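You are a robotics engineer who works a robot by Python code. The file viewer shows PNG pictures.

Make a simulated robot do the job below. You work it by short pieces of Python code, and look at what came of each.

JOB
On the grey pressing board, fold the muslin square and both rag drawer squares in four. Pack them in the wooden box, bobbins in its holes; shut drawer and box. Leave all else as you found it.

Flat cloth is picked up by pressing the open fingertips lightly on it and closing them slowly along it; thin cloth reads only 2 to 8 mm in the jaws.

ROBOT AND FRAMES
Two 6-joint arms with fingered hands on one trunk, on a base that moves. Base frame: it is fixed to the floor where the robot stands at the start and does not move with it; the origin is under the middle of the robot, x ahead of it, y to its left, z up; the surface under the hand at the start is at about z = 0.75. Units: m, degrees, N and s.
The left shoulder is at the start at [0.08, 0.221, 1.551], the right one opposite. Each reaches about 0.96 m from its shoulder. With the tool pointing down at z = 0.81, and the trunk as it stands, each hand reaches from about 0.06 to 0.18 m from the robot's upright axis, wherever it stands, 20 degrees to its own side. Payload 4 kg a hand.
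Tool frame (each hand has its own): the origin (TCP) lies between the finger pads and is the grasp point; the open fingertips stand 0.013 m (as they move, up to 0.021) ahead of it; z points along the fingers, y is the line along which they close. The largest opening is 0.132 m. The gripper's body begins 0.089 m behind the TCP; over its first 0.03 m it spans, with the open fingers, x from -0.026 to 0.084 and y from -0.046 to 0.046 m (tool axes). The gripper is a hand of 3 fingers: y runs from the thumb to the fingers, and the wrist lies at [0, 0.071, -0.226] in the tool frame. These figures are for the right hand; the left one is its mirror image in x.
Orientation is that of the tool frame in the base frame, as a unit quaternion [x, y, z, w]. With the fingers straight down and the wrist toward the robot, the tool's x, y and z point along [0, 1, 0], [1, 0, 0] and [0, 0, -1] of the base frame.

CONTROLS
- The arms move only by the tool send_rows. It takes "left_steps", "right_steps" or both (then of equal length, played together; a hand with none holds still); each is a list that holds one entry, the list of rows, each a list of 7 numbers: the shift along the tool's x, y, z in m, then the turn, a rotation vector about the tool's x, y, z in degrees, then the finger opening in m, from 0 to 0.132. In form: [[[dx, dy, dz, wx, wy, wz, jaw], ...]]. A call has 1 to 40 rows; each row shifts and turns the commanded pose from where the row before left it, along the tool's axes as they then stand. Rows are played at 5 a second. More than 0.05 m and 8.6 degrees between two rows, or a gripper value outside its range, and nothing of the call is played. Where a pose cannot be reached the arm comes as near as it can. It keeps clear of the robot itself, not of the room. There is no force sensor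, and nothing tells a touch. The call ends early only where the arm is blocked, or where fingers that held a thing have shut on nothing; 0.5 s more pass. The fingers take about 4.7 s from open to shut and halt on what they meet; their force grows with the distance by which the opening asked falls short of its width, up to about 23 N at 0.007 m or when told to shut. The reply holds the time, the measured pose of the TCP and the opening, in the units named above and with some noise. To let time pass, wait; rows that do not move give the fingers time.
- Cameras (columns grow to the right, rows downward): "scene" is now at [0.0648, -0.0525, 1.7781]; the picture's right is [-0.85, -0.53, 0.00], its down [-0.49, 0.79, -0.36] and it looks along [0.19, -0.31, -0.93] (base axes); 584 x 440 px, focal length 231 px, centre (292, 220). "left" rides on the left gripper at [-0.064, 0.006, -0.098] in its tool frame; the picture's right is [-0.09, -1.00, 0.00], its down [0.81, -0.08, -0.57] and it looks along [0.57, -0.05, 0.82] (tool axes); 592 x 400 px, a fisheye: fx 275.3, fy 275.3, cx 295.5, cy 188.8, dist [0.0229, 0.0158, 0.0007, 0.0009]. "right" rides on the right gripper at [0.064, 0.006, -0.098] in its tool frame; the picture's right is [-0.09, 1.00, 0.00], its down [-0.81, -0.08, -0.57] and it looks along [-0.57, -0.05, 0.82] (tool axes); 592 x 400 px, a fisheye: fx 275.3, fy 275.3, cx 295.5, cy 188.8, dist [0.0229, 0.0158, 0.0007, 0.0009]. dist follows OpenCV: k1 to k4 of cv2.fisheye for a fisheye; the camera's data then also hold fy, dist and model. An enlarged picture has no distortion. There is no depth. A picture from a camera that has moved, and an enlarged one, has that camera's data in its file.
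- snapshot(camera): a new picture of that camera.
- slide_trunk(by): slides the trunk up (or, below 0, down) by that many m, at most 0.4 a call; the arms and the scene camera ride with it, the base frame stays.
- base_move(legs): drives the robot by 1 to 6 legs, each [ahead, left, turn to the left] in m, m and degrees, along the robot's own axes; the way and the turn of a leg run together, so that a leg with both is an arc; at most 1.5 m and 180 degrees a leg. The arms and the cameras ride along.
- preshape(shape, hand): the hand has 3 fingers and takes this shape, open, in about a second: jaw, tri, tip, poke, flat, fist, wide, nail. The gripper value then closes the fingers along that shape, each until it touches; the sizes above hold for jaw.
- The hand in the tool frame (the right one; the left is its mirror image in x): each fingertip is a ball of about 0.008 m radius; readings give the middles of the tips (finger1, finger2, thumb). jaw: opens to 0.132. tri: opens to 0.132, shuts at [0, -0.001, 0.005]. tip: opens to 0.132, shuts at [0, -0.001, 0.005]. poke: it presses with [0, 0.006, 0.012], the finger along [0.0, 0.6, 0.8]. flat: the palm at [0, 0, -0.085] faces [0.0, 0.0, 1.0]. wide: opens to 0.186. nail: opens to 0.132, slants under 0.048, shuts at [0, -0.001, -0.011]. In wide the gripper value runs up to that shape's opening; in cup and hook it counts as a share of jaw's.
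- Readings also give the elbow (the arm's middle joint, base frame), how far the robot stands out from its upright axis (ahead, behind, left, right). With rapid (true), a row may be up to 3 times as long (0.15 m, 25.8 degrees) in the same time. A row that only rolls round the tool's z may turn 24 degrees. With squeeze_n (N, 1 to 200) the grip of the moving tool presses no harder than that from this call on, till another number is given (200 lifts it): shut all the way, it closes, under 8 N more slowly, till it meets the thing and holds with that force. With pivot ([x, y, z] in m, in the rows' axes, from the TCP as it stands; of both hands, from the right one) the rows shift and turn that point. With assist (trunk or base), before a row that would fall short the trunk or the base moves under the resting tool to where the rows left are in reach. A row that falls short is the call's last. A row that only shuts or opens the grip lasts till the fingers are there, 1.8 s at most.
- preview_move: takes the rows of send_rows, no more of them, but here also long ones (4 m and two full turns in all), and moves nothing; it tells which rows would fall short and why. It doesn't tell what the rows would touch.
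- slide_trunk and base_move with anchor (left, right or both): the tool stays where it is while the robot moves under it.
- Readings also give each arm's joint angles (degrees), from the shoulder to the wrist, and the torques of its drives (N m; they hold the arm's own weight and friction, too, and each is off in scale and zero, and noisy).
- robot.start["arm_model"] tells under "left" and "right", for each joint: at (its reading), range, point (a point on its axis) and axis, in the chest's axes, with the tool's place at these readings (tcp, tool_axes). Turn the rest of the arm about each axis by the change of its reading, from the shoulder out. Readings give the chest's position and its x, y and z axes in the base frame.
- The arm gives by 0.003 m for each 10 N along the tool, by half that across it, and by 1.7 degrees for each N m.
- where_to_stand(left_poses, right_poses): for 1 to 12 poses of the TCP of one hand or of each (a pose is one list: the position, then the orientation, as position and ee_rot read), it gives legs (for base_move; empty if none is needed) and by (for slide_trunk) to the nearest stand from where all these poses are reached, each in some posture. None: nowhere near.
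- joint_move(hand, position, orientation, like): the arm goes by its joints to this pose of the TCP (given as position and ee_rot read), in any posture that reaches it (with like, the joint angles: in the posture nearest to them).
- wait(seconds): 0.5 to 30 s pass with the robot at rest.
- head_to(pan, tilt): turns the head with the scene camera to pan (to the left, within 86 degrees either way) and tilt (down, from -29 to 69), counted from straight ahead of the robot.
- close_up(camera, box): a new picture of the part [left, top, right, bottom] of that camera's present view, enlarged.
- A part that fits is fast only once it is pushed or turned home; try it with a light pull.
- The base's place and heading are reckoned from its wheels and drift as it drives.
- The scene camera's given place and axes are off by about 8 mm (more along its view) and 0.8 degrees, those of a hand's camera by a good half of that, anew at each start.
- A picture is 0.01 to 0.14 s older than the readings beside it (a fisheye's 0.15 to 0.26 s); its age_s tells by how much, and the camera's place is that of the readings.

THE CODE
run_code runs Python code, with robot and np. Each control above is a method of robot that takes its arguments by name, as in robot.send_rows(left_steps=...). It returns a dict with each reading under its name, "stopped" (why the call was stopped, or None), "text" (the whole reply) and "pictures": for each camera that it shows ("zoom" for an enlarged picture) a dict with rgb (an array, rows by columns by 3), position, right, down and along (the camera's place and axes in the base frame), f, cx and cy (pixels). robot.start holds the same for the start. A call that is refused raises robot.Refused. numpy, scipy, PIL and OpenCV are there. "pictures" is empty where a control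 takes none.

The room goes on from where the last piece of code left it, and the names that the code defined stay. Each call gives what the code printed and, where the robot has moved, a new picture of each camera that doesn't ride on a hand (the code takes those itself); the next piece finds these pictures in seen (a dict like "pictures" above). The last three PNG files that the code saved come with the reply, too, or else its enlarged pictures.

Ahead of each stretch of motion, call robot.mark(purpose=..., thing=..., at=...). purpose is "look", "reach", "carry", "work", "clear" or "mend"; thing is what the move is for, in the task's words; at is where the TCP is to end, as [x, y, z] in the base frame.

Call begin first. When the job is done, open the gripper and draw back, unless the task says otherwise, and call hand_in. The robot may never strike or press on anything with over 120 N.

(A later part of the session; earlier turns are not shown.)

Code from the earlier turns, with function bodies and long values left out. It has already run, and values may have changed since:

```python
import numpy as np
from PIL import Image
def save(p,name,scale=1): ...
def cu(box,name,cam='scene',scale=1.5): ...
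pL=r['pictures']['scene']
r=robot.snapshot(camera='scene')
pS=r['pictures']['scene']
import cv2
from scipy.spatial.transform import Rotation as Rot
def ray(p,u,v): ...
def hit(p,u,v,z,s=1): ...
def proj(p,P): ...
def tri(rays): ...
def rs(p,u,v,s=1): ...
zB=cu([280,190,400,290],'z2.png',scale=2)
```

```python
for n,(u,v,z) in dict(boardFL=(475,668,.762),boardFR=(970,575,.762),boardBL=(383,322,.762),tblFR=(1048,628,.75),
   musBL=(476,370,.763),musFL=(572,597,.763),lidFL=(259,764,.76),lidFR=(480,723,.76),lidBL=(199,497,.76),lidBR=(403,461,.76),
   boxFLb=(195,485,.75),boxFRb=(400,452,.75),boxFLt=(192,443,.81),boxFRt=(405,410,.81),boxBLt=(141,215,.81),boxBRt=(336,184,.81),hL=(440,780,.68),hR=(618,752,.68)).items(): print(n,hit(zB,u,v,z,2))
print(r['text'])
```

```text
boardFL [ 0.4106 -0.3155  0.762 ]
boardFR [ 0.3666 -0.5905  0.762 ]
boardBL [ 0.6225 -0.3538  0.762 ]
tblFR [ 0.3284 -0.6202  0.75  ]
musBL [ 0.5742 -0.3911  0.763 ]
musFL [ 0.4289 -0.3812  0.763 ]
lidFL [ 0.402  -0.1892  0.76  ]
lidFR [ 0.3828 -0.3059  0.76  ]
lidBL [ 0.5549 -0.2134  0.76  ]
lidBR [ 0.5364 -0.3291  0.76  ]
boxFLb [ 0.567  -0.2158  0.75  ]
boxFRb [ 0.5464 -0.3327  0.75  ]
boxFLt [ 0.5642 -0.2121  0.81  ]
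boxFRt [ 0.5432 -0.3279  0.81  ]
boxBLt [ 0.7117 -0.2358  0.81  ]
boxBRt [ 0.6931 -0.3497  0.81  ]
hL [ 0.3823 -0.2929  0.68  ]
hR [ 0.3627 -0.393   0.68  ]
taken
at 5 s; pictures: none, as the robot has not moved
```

```python
from scipy.optimize import least_squares
AM=robot.start['arm_model']
def fk(side,q,pts=False):
    m=AM[side]; R=np.eye(3); t=np.zeros(3); P=[]
    for i in range(7):
        a=np.array(m['axis'][i],float); p=np.array(m['point'][i],float)
        P.append(R@p+t)
        if np.linalg.norm(a)<.5: continue
        Ri=Rot.from_rotvec(a/np.linalg.norm(a)*np.radians(q[i]-m['at'][i])).as_matrix()
        t=t+R@(p-Ri@p); R=R@Ri
    T=np.array(m['tool_axes']).T
    out=(R@np.array(m['tcp'])+t, R@T)
    return out+(P,) if pts else out
IDX=[0,1,3,4,5,6]
def ik(side,p,R,q0):
    m=AM[side]; lo=np.array([m['range'][i][0] for i in IDX]); hi=np.array([m['range'][i][1] for i in IDX])
    def f(x):
        q=np.zeros(7);q[IDX]=x; pp,RR=fk(side,q)
        return np.r_[(pp-p),0.2*Rot.from_matrix(RR@R.T).as_rotvec()]
    x0=np.clip(np.array(q0,float)[IDX],lo+1e-3,hi-1e-3)
    s=least_squares(f,x0,bounds=(lo,hi),x_scale=50,max_nfev=60)
    q=np.zeros(7);q[IDX]=s.x
    return q,np.linalg.norm(s.fun)
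R0=np.array([[0,1,0],[1,0,0],[0,0,-1.]]).T
def Rz(a): return Rot.from_euler('z',a,degrees=True).as_matrix()
print(AM['right']['tool_axes'], fk('right',AM['right']['at']))
for H in (1.55,1.35):
  for side in ('right','left'):
    for (x,y) in ((0.6,-0.09),(0.72,0.13),(0.35,0.0)):
        q=np.array(AM[side]['at']); 
        sgn=1 if side=='right' else -1
        for sg in (1,-1):
            q=np.array(AM[side]['at']); out=[]
            for yaw in (0,30,60,90,120,150,180,210):
                q,e=ik(side,np.array([x,y,0.77-H]),Rz(sg*yaw)@R0,q)
                out.append(f"{sg*yaw}:{'ok' if e<1e-3 else 'NO'}({q[4]:.0f},{q[5]:.0f},{q[6]:.0f})")
            print(H,side,x,y,' '.join(out))
```

```text
[[-0.0008, 1.0, -0.0019], [1.0, 0.0008, 0.0042], [0.0042, -0.0019, -1.0]] (array([ 0.3546, -0.4027, -0.693 ]), array([[-0.0008,  1.    ,  0.0042],
       [ 1.    ,  0.0008, -0.0019],
       [-0.0019,  0.0042, -1.    ]]))
1.55 right 0.6 -0.09 0:NO(8,-77,9) 30:NO(-9,-77,-10) 60:NO(-26,-72,-29) 90:NO(-41,-62,-46) 120:NO(-53,-49,-63) 150:NO(-62,-32,-80) 180:NO(-56,-12,-112) 210:NO(-121,14,-72)
1.55 right 0.6 -0.09 0:NO(8,-77,9) -30:NO(25,-72,28) -60:NO(40,-63,45) -90:NO(52,-50,61) -120:NO(62,-33,79) -150:NO(59,-14,108) -180:NO(124,12,68) -210:NO(118,32,100)
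1.55 right 0.72 0.13 0:NO(17,-64,18) 30:NO(-1,-66,-1) 60:NO(-19,-63,-20) 90:NO(-36,-56,-37) 120:NO(-51,-45,-53) 150:NO(-64,-31,-67) 180:NO(-74,-16,-82) 210:NO(-93,1,-88)
1.55 right 0.72 0.13 0:NO(17,-64,18) -30:NO(35,-57,35) -60:NO(50,-46,51) -90:NO(63,-33,66) -120:NO(74,-17,81) -150:NO(63,-1,116) -180:NO(105,16,98) -210:NO(116,31,113)
1.55 right 0.35 0.0 0:ok(21,-96,28) 30:ok(5,-99,6) 60:ok(-11,-98,-15) 90:ok(-26,-93,-37) 120:ok(-38,-82,-58) 150:ok(-44,-65,-80) 180:ok(-43,-44,-107) 210:ok(-16,-27,-157)
1.55 right 0.35 0.0 0:ok(21,-96,28) -30:ok(34,-87,50) -60:ok(42,-72,71) -90:ok(45,-53,95) -120:ok(32,-32,131) -150:NO(12,-24,172) -180:NO(29,-13,172) -210:ok(136,65,100)
1.55 left 0.6 -0.09 0:NO(18,-71,20) 30:NO(34,-63,37) 60:NO(48,-52,54) 90:NO(60,-37,70) 120:NO(67,-20,89) 150:NO(164,4,17) 180:NO(113,21,92) 210:NO(121,38,111)
1.55 left 0.6 -0.09 0:NO(18,-71,20) -30:NO(1,-74,1) -60:NO(-17,-71,-18) -90:NO(-33,-64,-36) -120:NO(-47,-53,-53) -150:NO(-59,-38,-69) -180:NO(-67,-21,-88) -210:NO(-8,-4,-171)
1.55 left 0.72 0.13 0:NO(5,-71,5) 30:NO(22,-67,24) 60:NO(38,-58,41) 90:NO(52,-46,58) 120:NO(64,-31,73) 150:NO(69,-14,93) 180:NO(123,6,64) 210:NO(112,23,99)
1.55 left 0.72 0.13 0:NO(5,-71,5) -30:NO(-13,-70,-14) -60:NO(-30,-64,-32) -90:NO(-45,-53,-49) -120:NO(-58,-40,-65) -150:NO(-68,-23,-81) -180:NO(-56,-6,-117) -210:NO(-111,14,-87)
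1.55 left 0.35 0.0 0:ok(21,-95,28) 30:ok(34,-87,50) 60:ok(42,-72,71) 90:ok(45,-53,95) 120:ok(32,-32,132) 150:NO(12,-24,172) 180:NO(29,-13,172) 210:ok(136,65,100)
1.55 left 0.35 0.0 0:ok(21,-95,28) -30:ok(5,-99,7) -60:ok(-11,-98,-15) -90:ok(-26,-93,-37) -120:ok(-38,-82,-58) -150:ok(-44,-65,-80) -180:ok(-43,-45,-106) -210:ok(-17,-27,-156)
1.35 right 0.6 -0.09 0:NO(9,-115,13) 30:NO(-10,-115,-15) 60:ok(-27,-113,-45) 90:ok(-38,-102,-73) 120:ok(-39,-86,-98) 150:ok(-31,-70,-126) 180:ok(-12,-58,-161) 210:NO(-11,-53,-172)
1.35 right 0.6 -0.09 0:NO(9,-115,13) -30:ok(26,-114,43) -60:ok(37,-103,71) -90:ok(40,-87,96) -120:ok(32,-71,124) -150:ok(14,-59,158) -180:NO(11,-54,172) -210:NO(24,-41,172)
1.35 right 0.72 0.13 0:NO(17,-86,23) 30:NO(-1,-89,-1) 60:NO(-18,-86,-25) 90:NO(-33,-77,-47) 120:NO(-43,-64,-68) 150:NO(-46,-48,-91) 180:NO(-37,-32,-123) 210:NO(-8,-22,-172)
1.35 right 0.72 0.13 0:NO(17,-86,23) -30:NO(32,-78,45) -60:NO(42,-65,66) -90:NO(46,-50,88) -120:NO(39,-33,119) -150:NO(7,-23,172) -180:NO(25,-12,172) -210:NO(134,48,89)
1.35 right 0.35 0.0 0:NO(25,-115,46) 30:NO(6,-115,11) 60:NO(-14,-115,-26) 90:NO(-31,-115,-57) 120:ok(-40,-110,-81) 150:ok(-39,-92,-104) 180:ok(-30,-72,-130) 210:ok(-8,-60,-167)
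1.35 right 0.35 0.0 0:NO(25,-115,46) -30:NO(38,-115,72) -60:ok(41,-99,94) -90:ok(35,-80,119) -120:ok(19,-64,151) -150:NO(10,-57,172) -180:NO(23,-45,172) -210:NO(40,-26,172)
1.35 left 0.6 -0.09 0:NO(18,-99,26) 30:NO(32,-90,49) 60:NO(42,-73,67) 90:NO(46,-58,90) 120:NO(36,-41,123) 150:NO(8,-31,172) 180:NO(24,-26,172) 210:NO(48,-7,172)
1.35 left 0.6 -0.09 0:NO(18,-99,26) -30:NO(1,-102,1) -60:NO(-17,-99,-24) -90:NO(-31,-91,-48) -120:NO(-42,-74,-66) -150:NO(-46,-59,-89) -180:NO(-37,-42,-121) -210:NO(-7,-32,-172)
1.35 left 0.72 0.13 0:NO(5,-98,7) 30:NO(22,-93,31) 60:NO(35,-83,54) 90:NO(43,-70,76) 120:NO(46,-49,95) 150:NO(31,-33,133) 180:NO(11,-26,172) 210:NO(29,-18,172)
1.35 left 0.72 0.13 0:NO(5,-98,7) -30:NO(-13,-96,-18) -60:NO(-28,-89,-42) -90:NO(-39,-77,-64) -120:ok(-46,-60,-83) -150:NO(-43,-42,-110) -180:NO(-14,-28,-161) -210:NO(-19,-23,-172)
1.35 left 0.35 0.0 0:NO(25,-115,46) 30:NO(38,-115,72) 60:ok(41,-99,95) 90:ok(35,-80,119) 120:ok(18,-63,151) 150:NO(10,-57,172) 180:NO(23,-45,172) 210:NO(40,-26,172)
1.35 left 0.35 0.0 0:NO(25,-115,46) -30:NO(7,-115,12) -60:NO(-14,-115,-26) -90:NO(-31,-115,-57) -120:ok(-40,-110,-81) -150:ok(-39,-92,-104) -180:ok(-30,-73,-130) -210:ok(-8,-60,-167)
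at 5 s; pictures: none, as the robot has not moved
```

```python
def ik_any(side,p,R,seeds=None):
    best=None
    s=1 if side=='right' else -1
    for q0 in (seeds or [[0,20,0,70,0,-90,0],[0,20,0,70,-35,-70,-110],[0,20,0,70,35,-70,110]]):
        q,e=ik(side,p,R,q0)
        if best is None or e<best[1]: best=(q,e)
        if e<1e-4: break
    return best
for H in (1.48,1.42,1.36):
    print('H',H)
    for yaw in (0,-60,-90,90,135,180):
        for z in (0.77,0.87):
            ok=[x for x in np.arange(0.2,0.8,0.04) if ik_any('right',np.array([x,-0.06,z-H]),Rz(yaw)@R0)[1]<1e-3]
            print('  yaw',yaw,'z',z,(round(min(ok),2),round(max(ok),2)) if ok else None,end=';')
        print()
print('chest',hit(pS,850,512,0,2),hit(pS,785,420,0.85,2))
z1=cu([380,50,592,270],'z1.png',cam='right',scale=1.7)
```

```text
H 1.48
  yaw 0 z 0.77 (np.float64(0.2), np.float64(0.48));  yaw 0 z 0.87 None;
  yaw -60 z 0.77 (np.float64(0.2), np.float64(0.56));  yaw -60 z 0.87 (np.float64(0.2), np.float64(0.64));
  yaw -90 z 0.77 (np.float64(0.2), np.float64(0.6));  yaw -90 z 0.87 (np.float64(0.2), np.float64(0.68));
  yaw 90 z 0.77 (np.float64(0.2), np.float64(0.56));  yaw 90 z 0.87 (np.float64(0.44), np.float64(0.64));
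  yaw 135 z 0.77 (np.float64(0.2), np.float64(0.6));  yaw 135 z 0.87 (np.float64(0.2), np.float64(0.68));
  yaw 180 z 0.77 (np.float64(0.2), np.float64(0.64));  yaw 180 z 0.87 (np.float64(0.2), np.float64(0.72));
H 1.42
  yaw 0 z 0.77 (np.float64(0.52), np.float64(0.56));  yaw 0 z 0.87 None;
  yaw -60 z 0.77 (np.float64(0.2), np.float64(0.6));  yaw -60 z 0.87 (np.float64(0.2), np.float64(0.64));
  yaw -90 z 0.77 (np.float64(0.2), np.float64(0.64));  yaw -90 z 0.87 (np.float64(0.2), np.float64(0.68));
  yaw 90 z 0.77 (np.float64(0.32), np.float64(0.6));  yaw 90 z 0.87 (np.float64(0.52), np.float64(0.68));
  yaw 135 z 0.77 (np.float64(0.2), np.float64(0.64));  yaw 135 z 0.87 (np.float64(0.24), np.float64(0.72));
  yaw 180 z 0.77 (np.float64(0.2), np.float64(0.68));  yaw 180 z 0.87 (np.float64(0.2), np.float64(0.76));
H 1.36
  yaw 0 z 0.77 (np.float64(0.6), np.float64(0.6));  yaw 0 z 0.87 None;
  yaw -60 z 0.77 (np.float64(0.2), np.float64(0.64));  yaw -60 z 0.87 (np.float64(0.2), np.float64(0.68));
  yaw -90 z 0.77 (np.float64(0.2), np.float64(0.68));  yaw -90 z 0.87 (np.float64(0.2), np.float64(0.72));
  yaw 90 z 0.77 (np.float64(0.48), np.float64(0.64));  yaw 90 z 0.87 (np.float64(0.6), np.float64(0.68));
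  yaw 135 z 0.77 (np.float64(0.2), np.float64(0.68));  yaw 135 z 0.87 (np.float64(0.28), np.float64(0.76));
  yaw 180 z 0.77 (np.float64(0.2), np.float64(0.72));  yaw 180 z 0.87 (np.float64(0.2), np.float64(0.8));
chest [ 0.4414 -1.3258  0.    ] [ 0.5391 -0.7117  0.85  ]
at 5 s; pictures: z1.png
```

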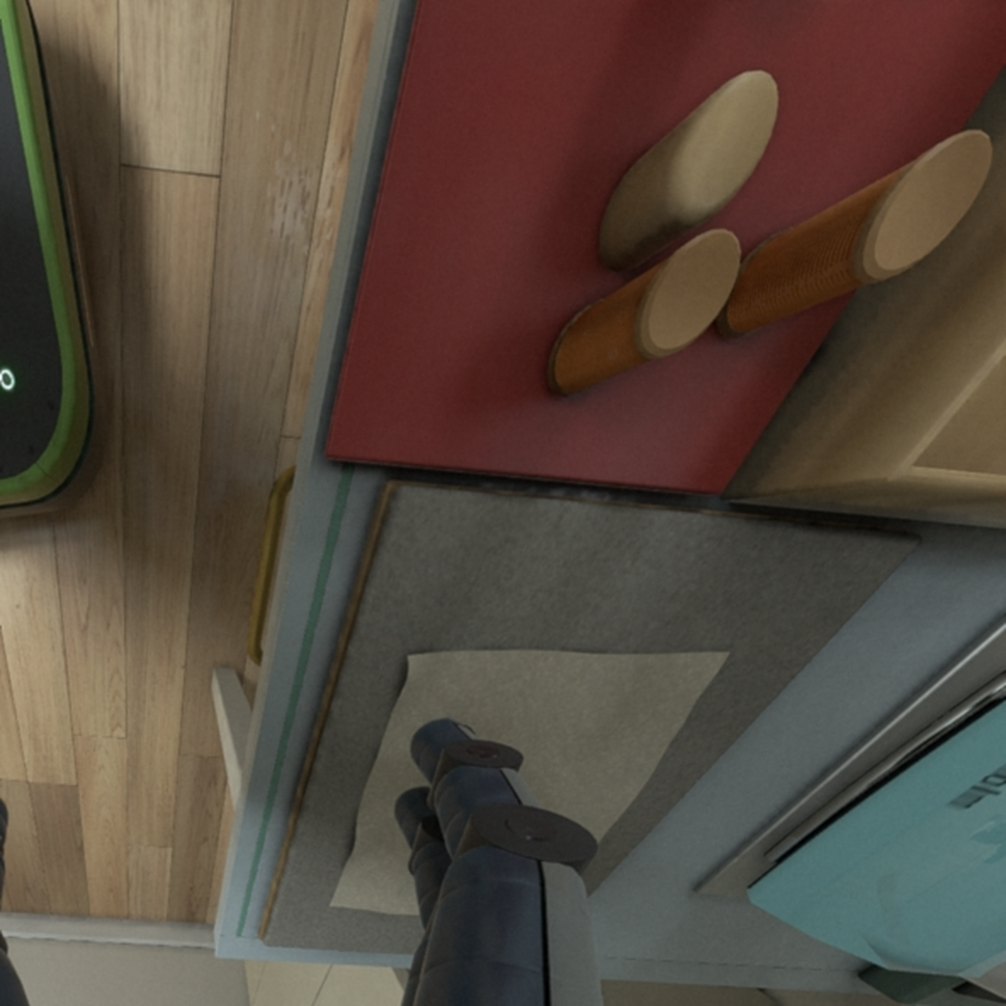

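```python
robot.mark(purpose='reach',thing='pressing board',at=[0.268,-0.786,0.855])
r=robot.base_move(legs=[[0.004,-0.332,-9.0]])
print(r['text'])
robot.mark(purpose='look',thing='pressing board',at=r['right_position'])
r=robot.head_to(pan=0,tilt=62)
r=robot.snapshot(camera='scene'); pS2=r['pictures']['scene']
zD=cu([220,160,360,265],'z1.png',scale=2)
pl=robot.snapshot(camera='left')['pictures']['left']; save(pl,'l.png',1.7)
pr=robot.snapshot(camera='right')['pictures']['right']; save(pr,'r.png',1.7)
```

```text
t: 7.3
left_position: [0.2997, -0.4332, 0.878]
left_ee_rot: [0.762, 0.648, -0.002, 0.0]
left_grip_width: 0.1319
left_shape: jaw
left_fingertips: [[-0.0119, 0.0729, 0.0053], [0.0117, 0.0741, 0.0051], [0.0003, -0.0754, 0.0036]]
left_joint angles: [-40.3, 8.3, 0.0, 74.4, 26.9, -112.8, 44.1]
left_joint torques: [-0.18, 12.44, 0.0, 3.83, 0.32, -0.14, -0.02]
left_elbow: [0.151, -0.19, 1.185]
right_position: [0.2664, -0.7797, 0.8567]
right_ee_rot: [0.761, 0.649, -0.001, 0.001]
right_grip_width: 0.1319
right_shape: jaw
right_fingertips: [[0.0122, 0.0734, 0.0051], [-0.0125, 0.0734, 0.005], [-0.0002, -0.0746, 0.0042]]
right_joint angles: [27.7, 3.6, 0.0, 76.5, -19.3, -115.3, -30.5]
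right_joint torques: [0.89, 9.2, 0.13, 6.62, -0.3, -0.36, -0.06]
right_elbow: [0.07, -0.594, 1.179]
trunk travel left (down, up): [-0.803, 0.037]
robot x, y, heading: [-0.0254, -0.3224, -9.2]
stands out: [0.49, 0.29, 0.32, 0.46]
chest position: [-0.0199, -0.3245, 1.5506]
chest axes: [[0.9872, -0.1594, -0.0017], [0.1594, 0.9872, -0.0015], [0.0019, 0.0012, 1.0]]
head pan, tilt: [-20.0, 58.0]
at 9 s; pictures: scene, z1.png, l.png, r.png
```

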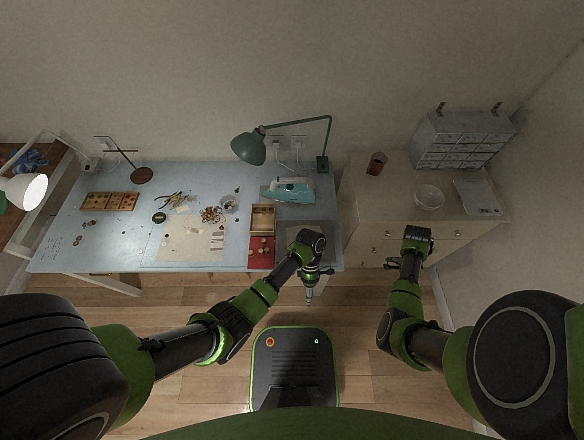

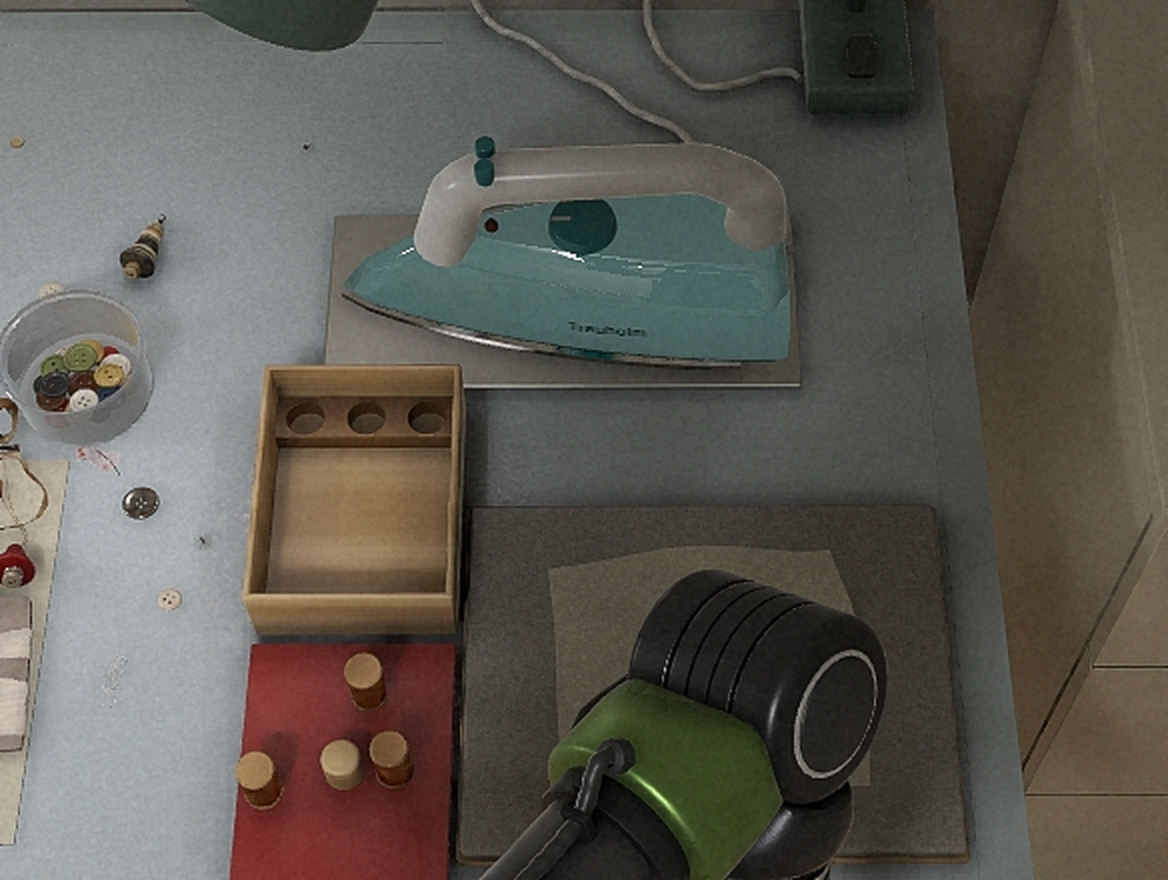

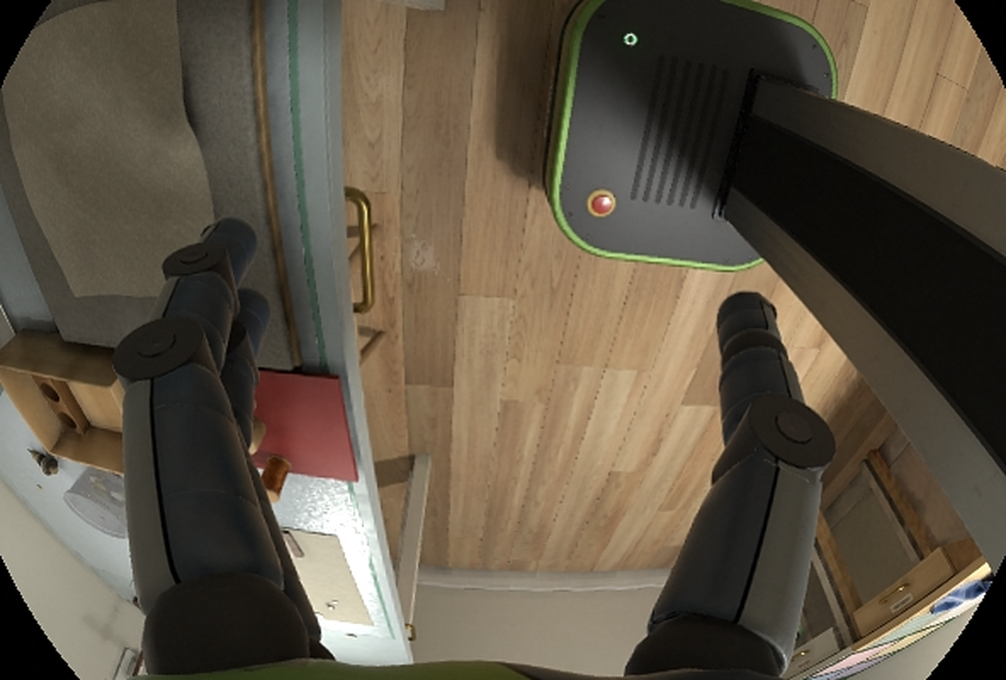

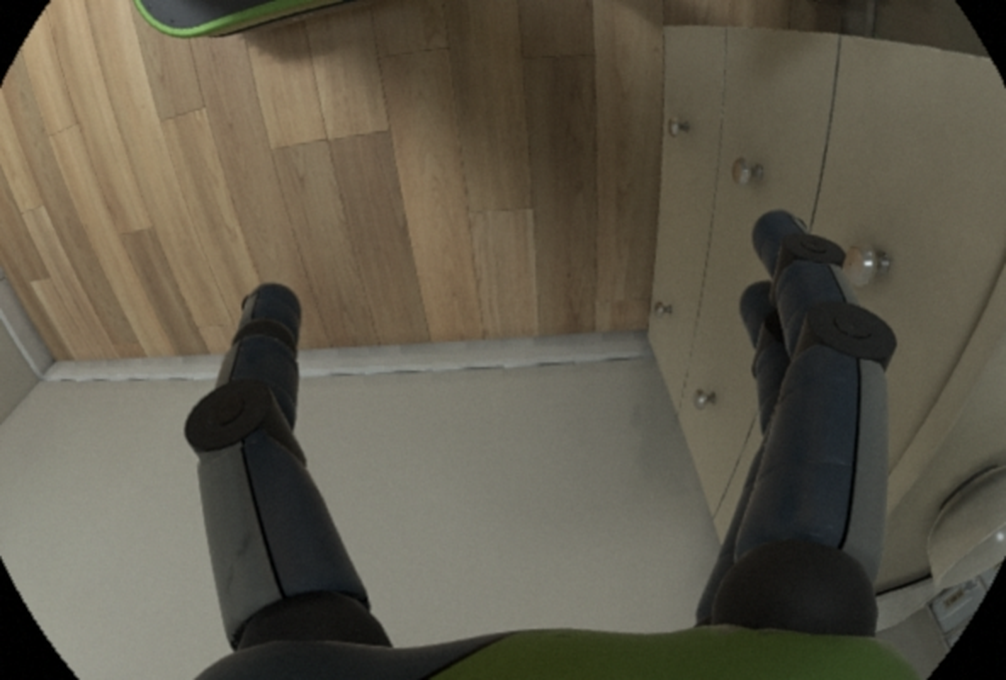

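```python
st=robot.snapshot(camera='scene')
print(st.keys())
O=np.array([-0.0254,-0.3224,0]); RW=Rz(-9.2)
def toW(p): return RW.T@(np.array(p,float)-O)
def toB(p): return RW@np.array(p,float)+O
def picW(p):
    q=dict(p); q['position']=toW(p['position'])
    for k in('right','down','along'): q[k]=RW.T@np.array(p[k])
    return q
def snap(cam,name=None,scale=1.7):
    p=picW(robot.snapshot(camera=cam)['pictures'][cam])
    if name: save(p,name,scale)
    return p
def cuW(box,name,cam='scene',scale=2): return picW(cu(box,name,cam,scale))
def ortho(p,z,xr,yr,res=0.0004,name=None,grid=0.02,gain=1.0):
    # top view: up = +x, left = +y
    xs=np.arange(xr[1],xr[0],-res); ys=np.arange(yr[1],yr[0],-res)
    X,Y=np.meshgrid(xs,ys,indexing='ij')
    uv=proj(p,np.stack([X.ravel(),Y.ravel(),np.full(X.size,z)],1)).astype(np.float32)
    im=cv2.remap(np.asarray(p['rgb']).astype(np.uint8),uv[:,0].reshape(X.shape),uv[:,1].reshape(X.shape),cv2.INTER_CUBIC)
    im=np.clip(im.astype(float)*gain,0,255).astype(np.uint8)
    if grid:
        ov=im.copy()
        for x in np.arange(np.ceil(xr[0]/grid)*grid,xr[1],grid):
            i=int(round((xr[1]-x)/res)); cv2.line(ov,(0,i),(im.shape[1],i),(0,255,255),1)
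        for y in np.arange(np.ceil(yr[0]/grid)*grid,yr[1],grid):
            j=int(round((yr[1]-y)/res)); cv2.line(ov,(j,0),(j,im.shape[0]),(0,255,255),1)
        im=cv2.addWeighted(im,0.78,ov,0.22,0)
        for x in np.arange(np.ceil(xr[0]/grid)*grid,xr[1],grid):
            cv2.putText(im,f'{x:.2f}',(2,int(round((xr[1]-x)/res))-2),cv2.FONT_HERSHEY_SIMPLEX,0.4,(255,255,0),1)
        for y in np.arange(np.ceil(yr[0]/grid)*grid,yr[1],grid):
            cv2.putText(im,f'{y:.2f}',(int(round((yr[1]-y)/res))-16,12),cv2.FONT_HERSHEY_SIMPLEX,0.4,(255,255,0),1)
    if name: Image.fromarray(im).save(name)
    return im
zDw=picW(zD); plw=picW(pl)
zL=cuW([0,0,230,290],'z1.png',cam='left',scale=1.7)
ortho(zDw,0.76,(0.37,0.76),(-0.23,0.26),0.0005,'o1.png',gain=1.4)
ortho(plw,0.76,(0.37,0.76),(-0.23,0.26),0.0005,'o2.png',gain=1.4)
```

```text
dict_keys(['stopped', 'text', 'taken', 'pictures'])
at 9 s; pictures: z1.png, o1.png, o2.png
```

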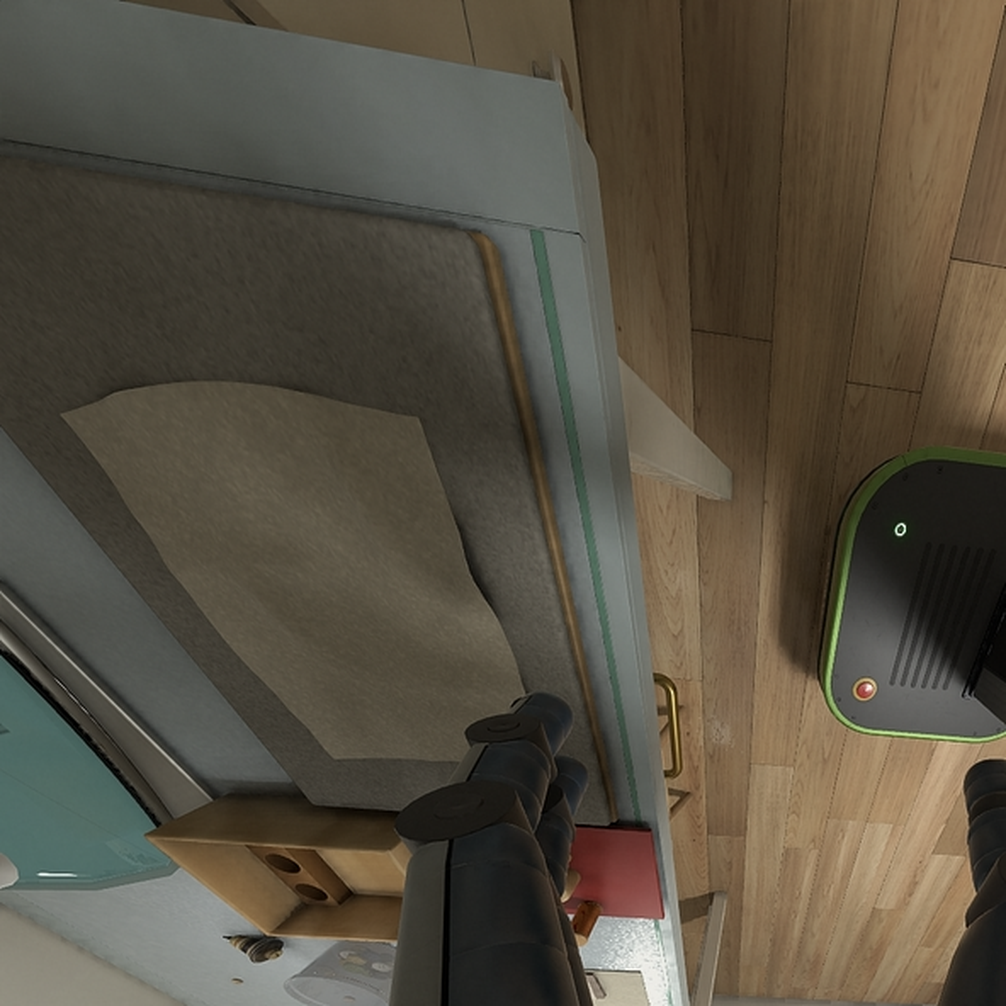

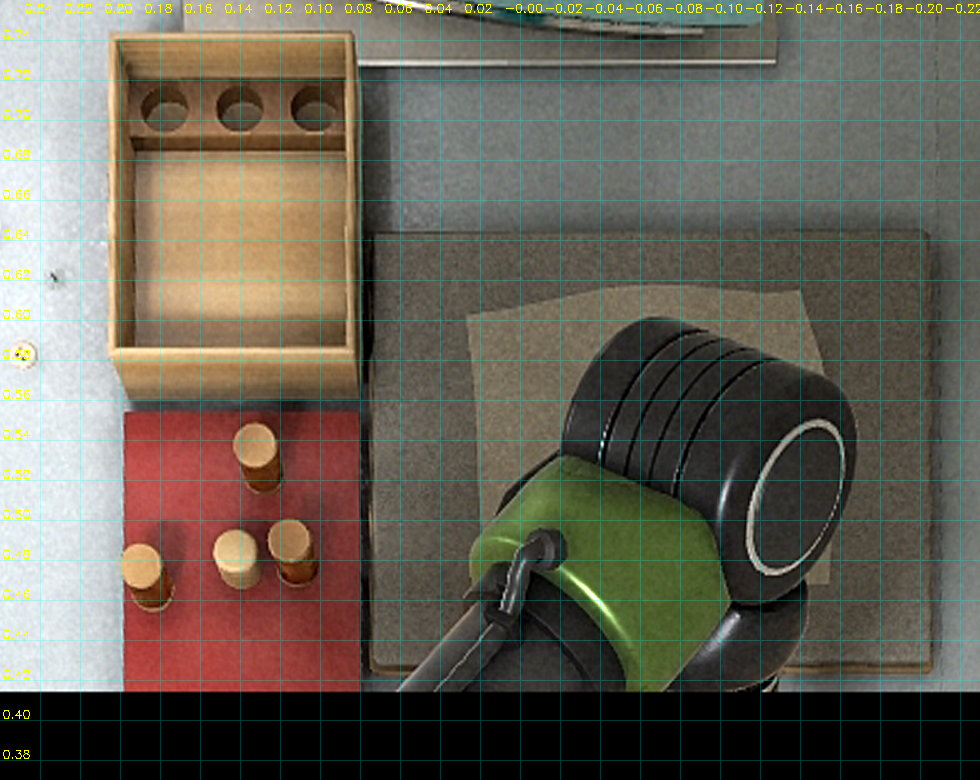

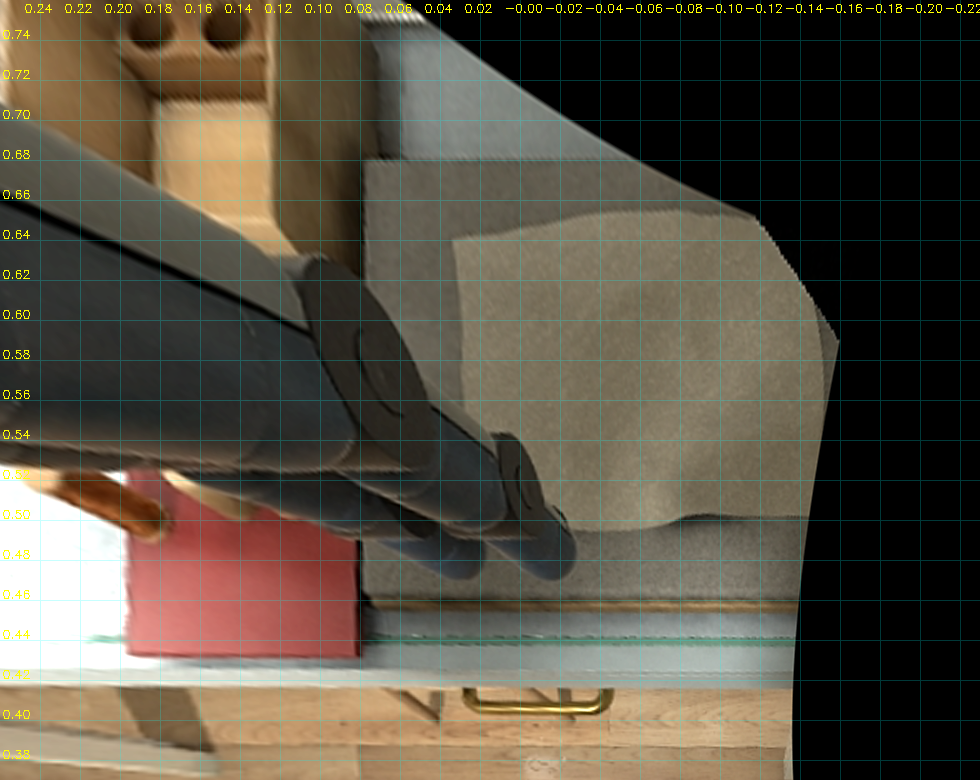

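```python
zf=cuW([400,150,500,250],'z1.png',cam='left',scale=1.3)
zf2=cuW([90,110,190,210],'z2.png',cam='left',scale=1.3)
zf3=cuW([180,90,260,200],'z3.png',cam='left',scale=1.3)
```

```text
at 9 s; pictures: z1.png, z2.png, z3.png
```

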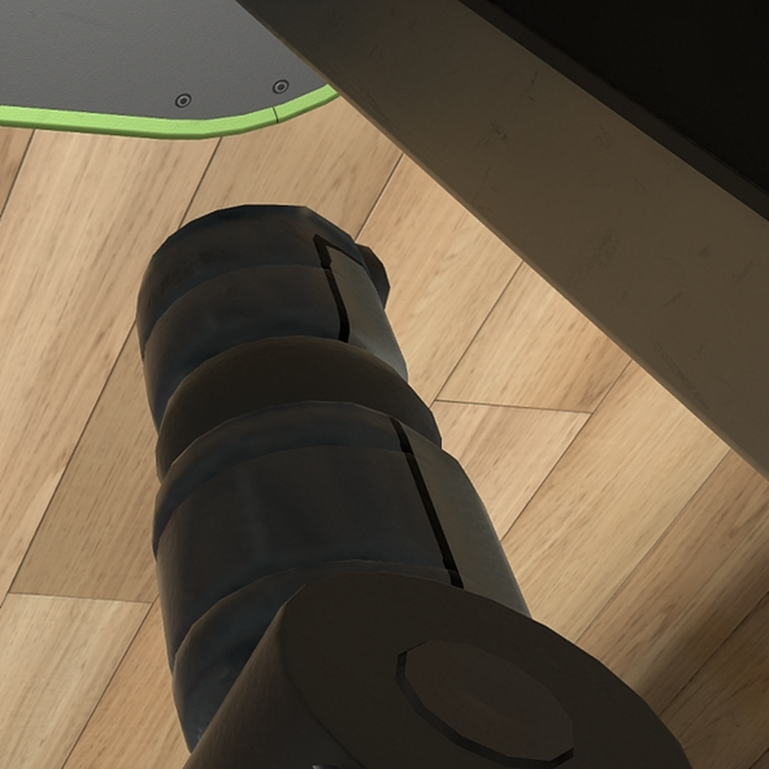

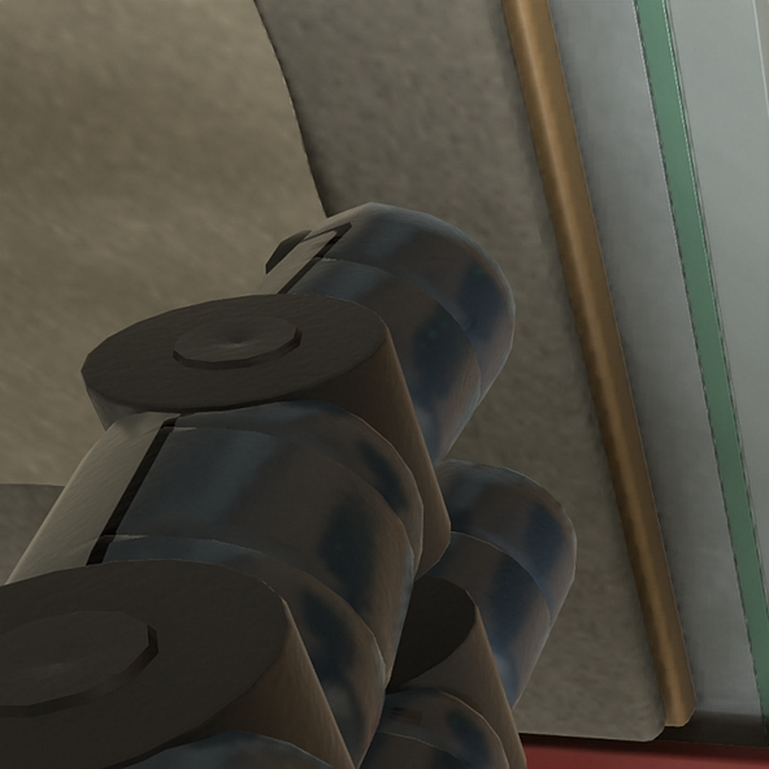

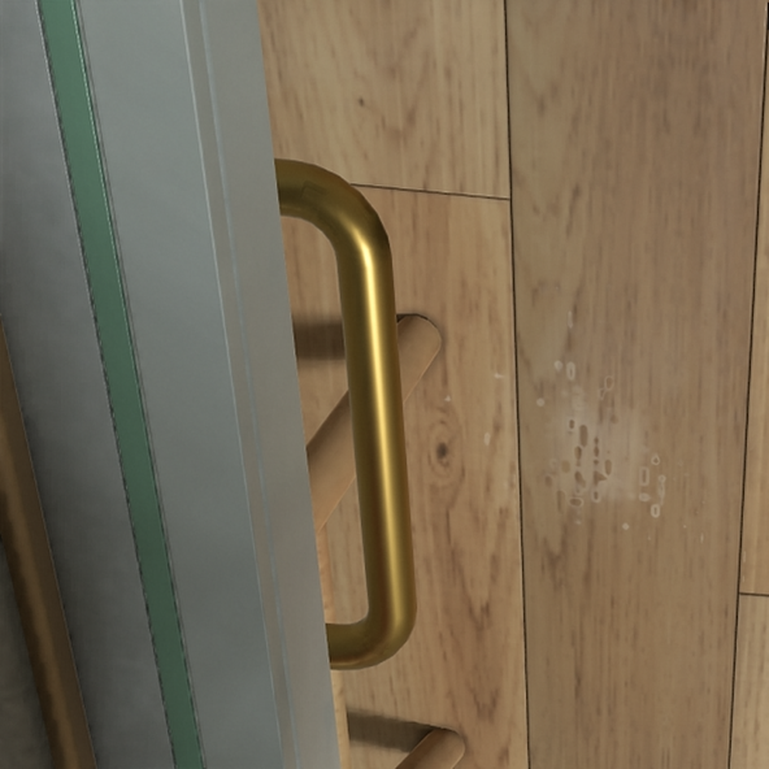

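```python
pSw=picW(pS); pS2w=picW(pS2)
print('lamp',tri([rs(pSw,588,318,2),rs(pS2w,249,148,1)]))
print('iron btn',tri([rs(pSw,625,371,2),rs(zDw,485,147,2)]))
S={}   # last readings
CMD={}
def upd(r,sync=()):
    global LAST
    LAST=r
    for s in('left','right'):
        S[s]=dict(p=toW(r[s+'_position']),R=RW.T@Rot.from_quat(r[s+'_ee_rot']).as_matrix(),g=r[s+'_grip_width'],q=np.array(r[s+'_joint angles']),tau=np.array(r[s+'_joint torques']),tips=np.array(r[s+'_fingertips']))
        if s in sync: CMD[s]=[S[s]['p'].copy(),S[s]['R'].copy(),CMD[s][2] if s in CMD else 0.132]
    S['chest']=toW(r['chest position']); S['cR']=RW.T@np.array(r['chest axes']).T
upd(r,('left','right'))
def TR(yaw,tx=0,ty=0):
    # tool down, turned by yaw about vertical; then tipped about W x / W y
    return Rot.from_euler('y',ty,degrees=True).as_matrix()@Rot.from_euler('x',tx,degrees=True).as_matrix()@Rz(yaw)@R0
def seg(a,b,n,ease=False):
    # a,b = (p,R,g)
    rv=Rot.from_matrix(b[1]@a[1].T).as_rotvec(); out=[]
    for i in range(1,n+1):
        t=i/n
        if ease: t=0.5*t+0.5*(0.5-0.5*np.cos(np.pi*t))
        out.append((np.array(a[0])+(np.array(b[0])-a[0])*t,Rot.from_rotvec(rv*t).as_matrix()@a[1],a[2]+(b[2]-a[2])*t))
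    return out
def rows_of(start,path):
    p,R=start[0],start[1]; rows=[]
    for P,RR,g in path:
        rows.append([float(x) for x in np.r_[R.T@(np.array(P)-p),np.degrees(Rot.from_matrix(R.T@RR).as_rotvec()),np.clip(g,0,0.132)]]); p,R=np.array(P),RR
    return rows
def check(side,path,dH=0,q0=None,verbose=True):
    q=S[side]['q'].copy() if q0 is None else np.array(q0); worst=0; Q=[]
    for P,R,g in path:
        q,e=ik(side,S['cR'].T@(np.array(P)-S['chest']-[0,0,dH]),S['cR'].T@R,q); worst=max(worst,e); Q.append(q)
    Q=np.array(Q)
    if verbose: print(side,'ik err %.4f'%worst,'min',Q.min(0).round(0),'max',Q.max(0).round(0),'end',Q[-1].round(0))
    return worst,Q
def show():
    for s in('left','right'):
        e=np.degrees(Rot.from_matrix(S[s]['R']@CMD[s][1].T).as_rotvec())
        print(s,'p',S[s]['p'],'d(mm)',((S[s]['p']-CMD[s][0])*1000).round(1),'rot',e.round(1),'g',S[s]['g'],'tips',S[s]['tips'].tolist())
def go(left=None,right=None,preview=False,quiet=False,**kw):
    a={}; paths={}
    n=max(len(left or []),len(right or []))
    for s,p in(('left',left),('right',right)):
        if p:
            p=list(p)+[p[-1]]*(n-len(p)); paths[s]=p
            a[s+'_steps']=[rows_of(CMD[s],p)]
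    if preview:
        r=robot.preview_move(**a); print(r['text']); return r
    r=robot.send_rows(**a,**kw)
    for s,p in paths.items(): CMD[s]=[np.array(p[-1][0],float),p[-1][1],p[-1][2]]
    upd(r)
    if r['stopped']: print('STOPPED',r['stopped']); print(r['text'])
    if not quiet: print('t',r['t']); show()
    return r
def mark(purpose,thing,p): robot.mark(purpose=purpose,thing=thing,at=[float(x) for x in toB(p)])
show(); print(S['chest'])
L1=seg(CMD['left'],([0.45,0.05,0.95],TR(-95),0.08),13); L2=seg(L1[-1],([0.58,0.04,1.02],TR(-180),0.03),12)
R1=seg(CMD['right'],([0.46,-0.27,0.94],TR(95),0.08),13); R2=seg(R1[-1],([0.58,-0.16,1.02],TR(180),0.03),12)
check('left',L1+L2); check('right',R1+R2)
go(L1+L2,R1+R2,preview=True);
```

```text
lamp (array([0.794 , 0.1677, 1.102 ]), [0.0016508551138837391, 0.001650855113883792])
iron btn (array([0.823 , 0.064 , 0.8772]), [0.0009014426213776897, 0.0009014426213778164])
Traceback (most recent call last):
  File "code13", line 14, in <module>
    upd(r,('left','right'))
    ~~~^^^^^^^^^^^^^^^^^^^^
  File "code13", line 11, in upd
    S[s]=dict(p=toW(r[s+'_position']),R=RW.T@Rot.from_quat(r[s+'_ee_rot']).as_matrix(),g=r[s+'_grip_width'],q=np.array(r[s+'_joint angles']),tau=np.array(r[s+'_joint torques']),tips=np.array(r[s+'_fingertips']))
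                    ~^^^^^^^^^^^^^^^
KeyError: 'left_position'
at 9 s; pictures: none, as the robot has not moved
```

```python
r={'left_position':[0.2997,-0.4332,0.878],'left_ee_rot':[0.762,0.648,-0.002,0.0],'left_grip_width':.1319,'left_fingertips':[[-0.0119,0.0729,0.0053],[0.0117,0.0741,0.0051],[0.0003,-0.0754,0.0036]],'left_joint angles':[-40.3,8.3,0,74.4,26.9,-112.8,44.1],'left_joint torques':[0]*7,
'right_position':[0.2664,-0.7797,0.8567],'right_ee_rot':[0.761,0.649,-0.001,0.001],'right_grip_width':.1319,'right_fingertips':[[0.0122,0.0734,0.0051],[-0.0125,0.0734,0.005],[-0.0002,-0.0746,0.0042]],'right_joint angles':[27.7,3.6,0,76.5,-19.3,-115.3,-30.5],'right_joint torques':[0]*7,
'chest position':[-0.0199,-0.3245,1.5506],'chest axes':[[0.9872,-0.1594,-0.0017],[0.1594,0.9872,-0.0015],[0.0019,0.0012,1.0]]}
upd(r,('left','right'))
def TR(yaw,tx=0,ty=0):
    return Rot.from_euler('y',ty,degrees=True).as_matrix()@Rot.from_euler('x',tx,degrees=True).as_matrix()@Rz(yaw)@R0
def seg(a,b,n,ease=False):
    rv=Rot.from_matrix(b[1]@a[1].T).as_rotvec(); out=[]
    for i in range(1,n+1):
        t=i/n
        if ease: t=0.5*t+0.5*(0.5-0.5*np.cos(np.pi*t))
        out.append((np.array(a[0])+(np.array(b[0])-a[0])*t,Rot.from_rotvec(rv*t).as_matrix()@a[1],a[2]+(b[2]-a[2])*t))
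    return out
def rows_of(start,path):
    p,R=start[0],start[1]; rows=[]
    for P,RR,g in path:
        rows.append([float(x) for x in np.r_[R.T@(np.array(P)-p),np.degrees(Rot.from_matrix(R.T@RR).as_rotvec()),np.clip(g,0,0.132)]]); p,R=np.array(P),RR
    return rows
def check(side,path,dH=0,q0=None,verbose=True):
    q=S[side]['q'].copy() if q0 is None else np.array(q0); worst=0; Q=[]
    for P,R,g in path:
        q,e=ik(side,S['cR'].T@(np.array(P)-S['chest']-[0,0,dH]),S['cR'].T@R,q); worst=max(worst,e); Q.append(q)
    Q=np.array(Q)
    if verbose: print(side,'ik err %.4f'%worst,'min',Q.min(0).round(0),'max',Q.max(0).round(0),'end',Q[-1].round(0))
    return worst,Q
def show():
    for s in('left','right'):
        e=np.degrees(Rot.from_matrix(S[s]['R']@CMD[s][1].T).as_rotvec())
        print(s,'p',S[s]['p'],'d(mm)',((S[s]['p']-CMD[s][0])*1000).round(1),'rot',e.round(1),'g',S[s]['g'],'tips',S[s]['tips'].tolist())
def go(left=None,right=None,preview=False,quiet=False,**kw):
    a={}; paths={}
    n=max(len(left or []),len(right or []))
    for s,p in(('left',left),('right',right)):
        if p:
            p=list(p)+[p[-1]]*(n-len(p)); paths[s]=p
            a[s+'_steps']=[rows_of(CMD[s],p)]
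    if preview:
        r=robot.preview_move(**a); print(r['text']); return r
    r=robot.send_rows(**a,**kw)
    for s,p in paths.items(): CMD[s]=[np.array(p[-1][0],float),p[-1][1],p[-1][2]]
    upd(r)
    if r['stopped']: print('STOPPED',r['stopped']); print(r['text'])
    if not quiet: print('t',r['t']); show()
    return r
def mark(purpose,thing,p): robot.mark(purpose=purpose,thing=thing,at=[float(x) for x in toB(p)])
show(); print(S['chest'])
L1=seg(CMD['left'],([0.45,0.05,0.93],TR(-95),0.08),13); L2=seg(L1[-1],([0.58,0.04,1.02],TR(-180),0.03),12)
R1=seg(CMD['right'],([0.48,-0.27,0.91],TR(95),0.08),13); R2=seg(R1[-1],([0.58,-0.16,1.02],TR(180),0.03),12)
check('left',L1+L2); check('right',R1+R2)
go(L1+L2,R1+R2,preview=True);
```

```text
left p [ 0.3386 -0.0574  0.878 ] d(mm) [0. 0. 0.] rot [0. 0. 0.] g 0.1319 tips [[-0.0119, 0.0729, 0.0053], [0.0117, 0.0741, 0.0051], [0.0003, -0.0754, 0.0036]]
right p [ 0.3612 -0.4048  0.8567] d(mm) [0. 0. 0.] rot [0. 0. 0.] g 0.1319 tips [[0.0122, 0.0734, 0.0051], [-0.0125, 0.0734, 0.005], [-0.0002, -0.0746, 0.0042]]
[ 0.0058 -0.0012  1.5506]
left ik err 0.0403 min [ -40.    8.    0.   73.  -40. -115. -156.] max [-23.  13.   0.  92.  23. -68.  37.] end [ -23.   13.    0.   92.  -16.  -68. -156.]
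right ik err 0.0000 min [  -8.    2.    0.   77.  -40. -114. -171.] max [ 25.   8.   0.  98.  -6. -67. -35.] end [  -8.    8.    0.   98.   -6.  -67. -171.]
left hand would fall short: row 1, 2, 3, 4, 5, 6, 7, 8, 9, 10, 11, 12, 13, 14, 15, 16, 17, 18, 19, 20, 21, 22, 23, 24, 25 (row 1: joint 5 at its end (1 is at the shoulder); short by 0.004 m and 2.0 degrees; another posture of the arm reaches the last pose; with assist the robot looks for a place from which the rows are in reach)
left fingertips at the last pose, as now bent (base frame): [[0.481, -0.353, 1.015], [0.477, -0.377, 1.015], [0.626, -0.388, 1.017]]
right fingertips at the last pose, as now bent (base frame): [[0.445, -0.575, 1.016], [0.449, -0.551, 1.016], [0.594, -0.587, 1.017]]
at 9 s; pictures: scene
```

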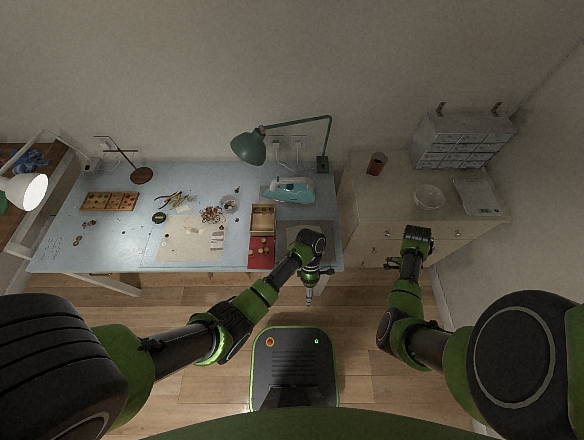

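```python
for dH in (-0.10,-0.15):
  for P in ([0.65,-0.14,0.77],[0.57,-0.14,0.85],[0.49,-0.14,0.78]):
    for yaw in (180,170):
        q,e=ik('right',np.array(P)-S['chest']-[0,0,dH],TR(yaw),[-8,8,0,98,-6,-67,-160]); print(dH,P,yaw,q.round(0),round(e,4))
for mid in ([0.45,0.0,0.85],[0.50,-0.02,0.87],[0.52,-0.02,0.88]):
  L0=seg(CMD['left'],(mid,TR(-60),0.1),9); L1=seg(L0[-1],([0.55,0.02,0.92],TR(-110),0.07),7); L2=seg(L1[-1],([0.58,0.04,1.02],TR(-180),0.03),9)
  check('left',L0+L1+L2)
```

```text
-0.1 [0.65, -0.14, 0.77] 180 [  -9.   23.    0.   52.  -10.  -36. -165.] 0.0
-0.1 [0.65, -0.14, 0.77] 170 [ -11.   24.    0.   51.  -21.  -38. -147.] 0.0
-0.1 [0.57, -0.14, 0.85] 180 [ -11.    6.    0.   89.   -8.  -56. -167.] 0.0
-0.1 [0.57, -0.14, 0.85] 170 [ -13.    7.    0.   88.  -17.  -58. -153.] 0.0
-0.1 [0.49, -0.14, 0.78] 180 [ -14.   -5.    0.   89.  -12.  -46. -161.] 0.0
-0.1 [0.49, -0.14, 0.78] 170 [ -15.   -4.    0.   89.  -21.  -50. -146.] 0.0
-0.15 [0.65, -0.14, 0.77] 180 [  -9.   20.    0.   65.   -8.  -46. -167.] 0.0
-0.15 [0.65, -0.14, 0.77] 170 [ -11.   21.    0.   64.  -18.  -48. -152.] 0.0
-0.15 [0.57, -0.14, 0.85] 180 [ -11.    7.    0.   97.   -8.  -64. -168.] 0.0
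-0.15 [0.57, -0.14, 0.85] 170 [ -13.    7.    0.   96.  -16.  -66. -156.] 0.0
-0.15 [0.49, -0.14, 0.78] 180 [ -14.   -6.    0.   99.  -11.  -55. -163.] 0.0
-0.15 [0.49, -0.14, 0.78] 170 [ -15.   -5.    0.   98.  -19.  -58. -149.] 0.0
left ik err 0.0087 min [ -39.   11.    0.   49.  -40. -115. -156.] max [-23.  23.   0.  92.  23. -68.  36.] end [ -23.   13.    0.   92.  -16.  -68. -156.]
left ik err 0.0088 min [ -39.   11.    0.   33.  -40. -115. -156.] max [-23.  34.   0.  92.  23. -68.  36.] end [ -23.   13.    0.   92.  -16.  -68. -156.]
left ik err 0.0100 min [ -39.   12.    0.   26.  -40. -115. -156.] max [-23.  39.   0.  92.  22. -68.  36.] end [ -23.   13.    0.   92.  -16.  -68. -156.]
at 9 s; pictures: none, as the robot has not moved
```

```python
L0=seg(CMD['left'],([0.40,-0.03,0.885],TR(-30,0,-12),0.115),5); L1=seg(L0[-1],([0.50,0.02,0.93],TR(-100,0,-8),0.075),9)
L2=seg(L1[-1],([0.58,0.04,1.02],TR(-180),0.03),11)
R1=seg(CMD['right'],([0.49,-0.25,0.915],TR(95,0,-5),0.075),14); R2=seg(R1[-1],([0.58,-0.16,1.02],TR(175),0.03),11)
e1,_=check('left',L0+L1+L2); e2,_=check('right',R1+R2)
rr=go(L0+L1+L2,R1+R2,preview=True)
PIC={'left':[],'right':[]}
def hs(side,name=None,scale=1.7):
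    p=snap(side,name,scale); p['tcp']=S[side]['p'].copy(); p['R']=S[side]['R'].copy(); p['tips']=S[side]['tips'].copy(); PIC[side].append(p); return p
hs('left'); hs('right')
if max(e1,e2)<1e-3 and 'short' not in rr['text']:
    mark('reach','muslin square',[0.58,-0.16,1.02])
    go(L0+L1,R1)
    hs('left','l.png'); hs('right','r.png')
```

```text
left ik err 0.0064 min [ -41.    9.    0.   74.  -43. -115. -156.] max [-23.  13.   0.  92.  22. -68.  38.] end [ -23.   13.    0.   92.  -16.  -68. -156.]
right ik err 0.0000 min [  -9.    0.    0.   77.  -40. -114. -165.] max [ 24.   8.   0.  98. -10. -67. -34.] end [  -9.    8.    0.   98.  -10.  -67. -165.]
left hand would fall short: row 6, 7 (row 6: joint 5 at its end (1 is at the shoulder); short by 0.008 m and 4.0 degrees; another posture of the arm reaches the last pose; with assist the robot looks for a place from which the rows are in reach)
left fingertips at the last pose, as now bent (base frame): [[0.481, -0.353, 1.016], [0.477, -0.377, 1.016], [0.626, -0.389, 1.017]]
right fingertips at the last pose, as now bent (base frame): [[0.446, -0.569, 1.015], [0.452, -0.545, 1.015], [0.593, -0.594, 1.016]]
at 9 s; pictures: scene
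```

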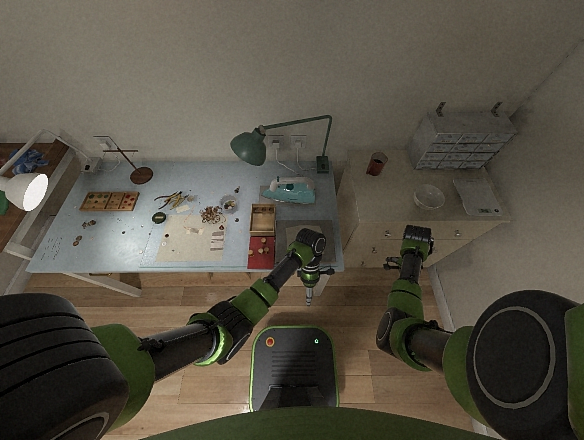

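```python
L0=seg(CMD['left'],([0.42,-0.03,0.88],TR(-32,0,-16),0.115),5); L1=seg(L0[-1],([0.51,0.02,0.92],TR(-100,0,-10),0.075),9)
L2=seg(L1[-1],([0.58,0.04,1.02],TR(-180),0.03),11)
e1,_=check('left',L0+L1+L2)
rr=go(L0+L1+L2,R1+R2,preview=True)
if e1<1e-3 and 'fall short' not in rr['text']:
    mark('reach','muslin square',[0.58,-0.16,1.02])
    go(L0+L1,R1)
    hs('left','l.png'); hs('right','r.png')
```

```text
left ik err 0.0000 min [ -41.   10.    0.   72.  -43. -114. -156.] max [-23.  13.   0.  92.  21. -68.  38.] end [ -23.   13.    0.   92.  -16.  -68. -156.]
every row is in reach
left fingertips at the last pose, as now bent (base frame): [[0.481, -0.353, 1.016], [0.477, -0.376, 1.016], [0.626, -0.388, 1.017]]
right fingertips at the last pose, as now bent (base frame): [[0.446, -0.569, 1.015], [0.452, -0.545, 1.015], [0.593, -0.594, 1.016]]
t 12.8
left p [0.5091 0.0187 0.9208] d(mm) [-0.9 -1.3  0.8] rot [ 0.3 -0.1  0. ] g 0.0745 tips [[-0.012, 0.0456, 0.0049], [0.0123, 0.0454, 0.0051], [0.0, -0.0455, 0.0043]]
right p [ 0.489  -0.252   0.9144] d(mm) [-1.  -2.  -0.6] rot [ 0.3  0.2 -0.1] g 0.075 tips [[0.0121, 0.0452, 0.0052], [-0.0122, 0.0455, 0.0052], [0.0003, -0.0471, 0.0041]]
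at 13 s; pictures: scene, l.png, r.png
```

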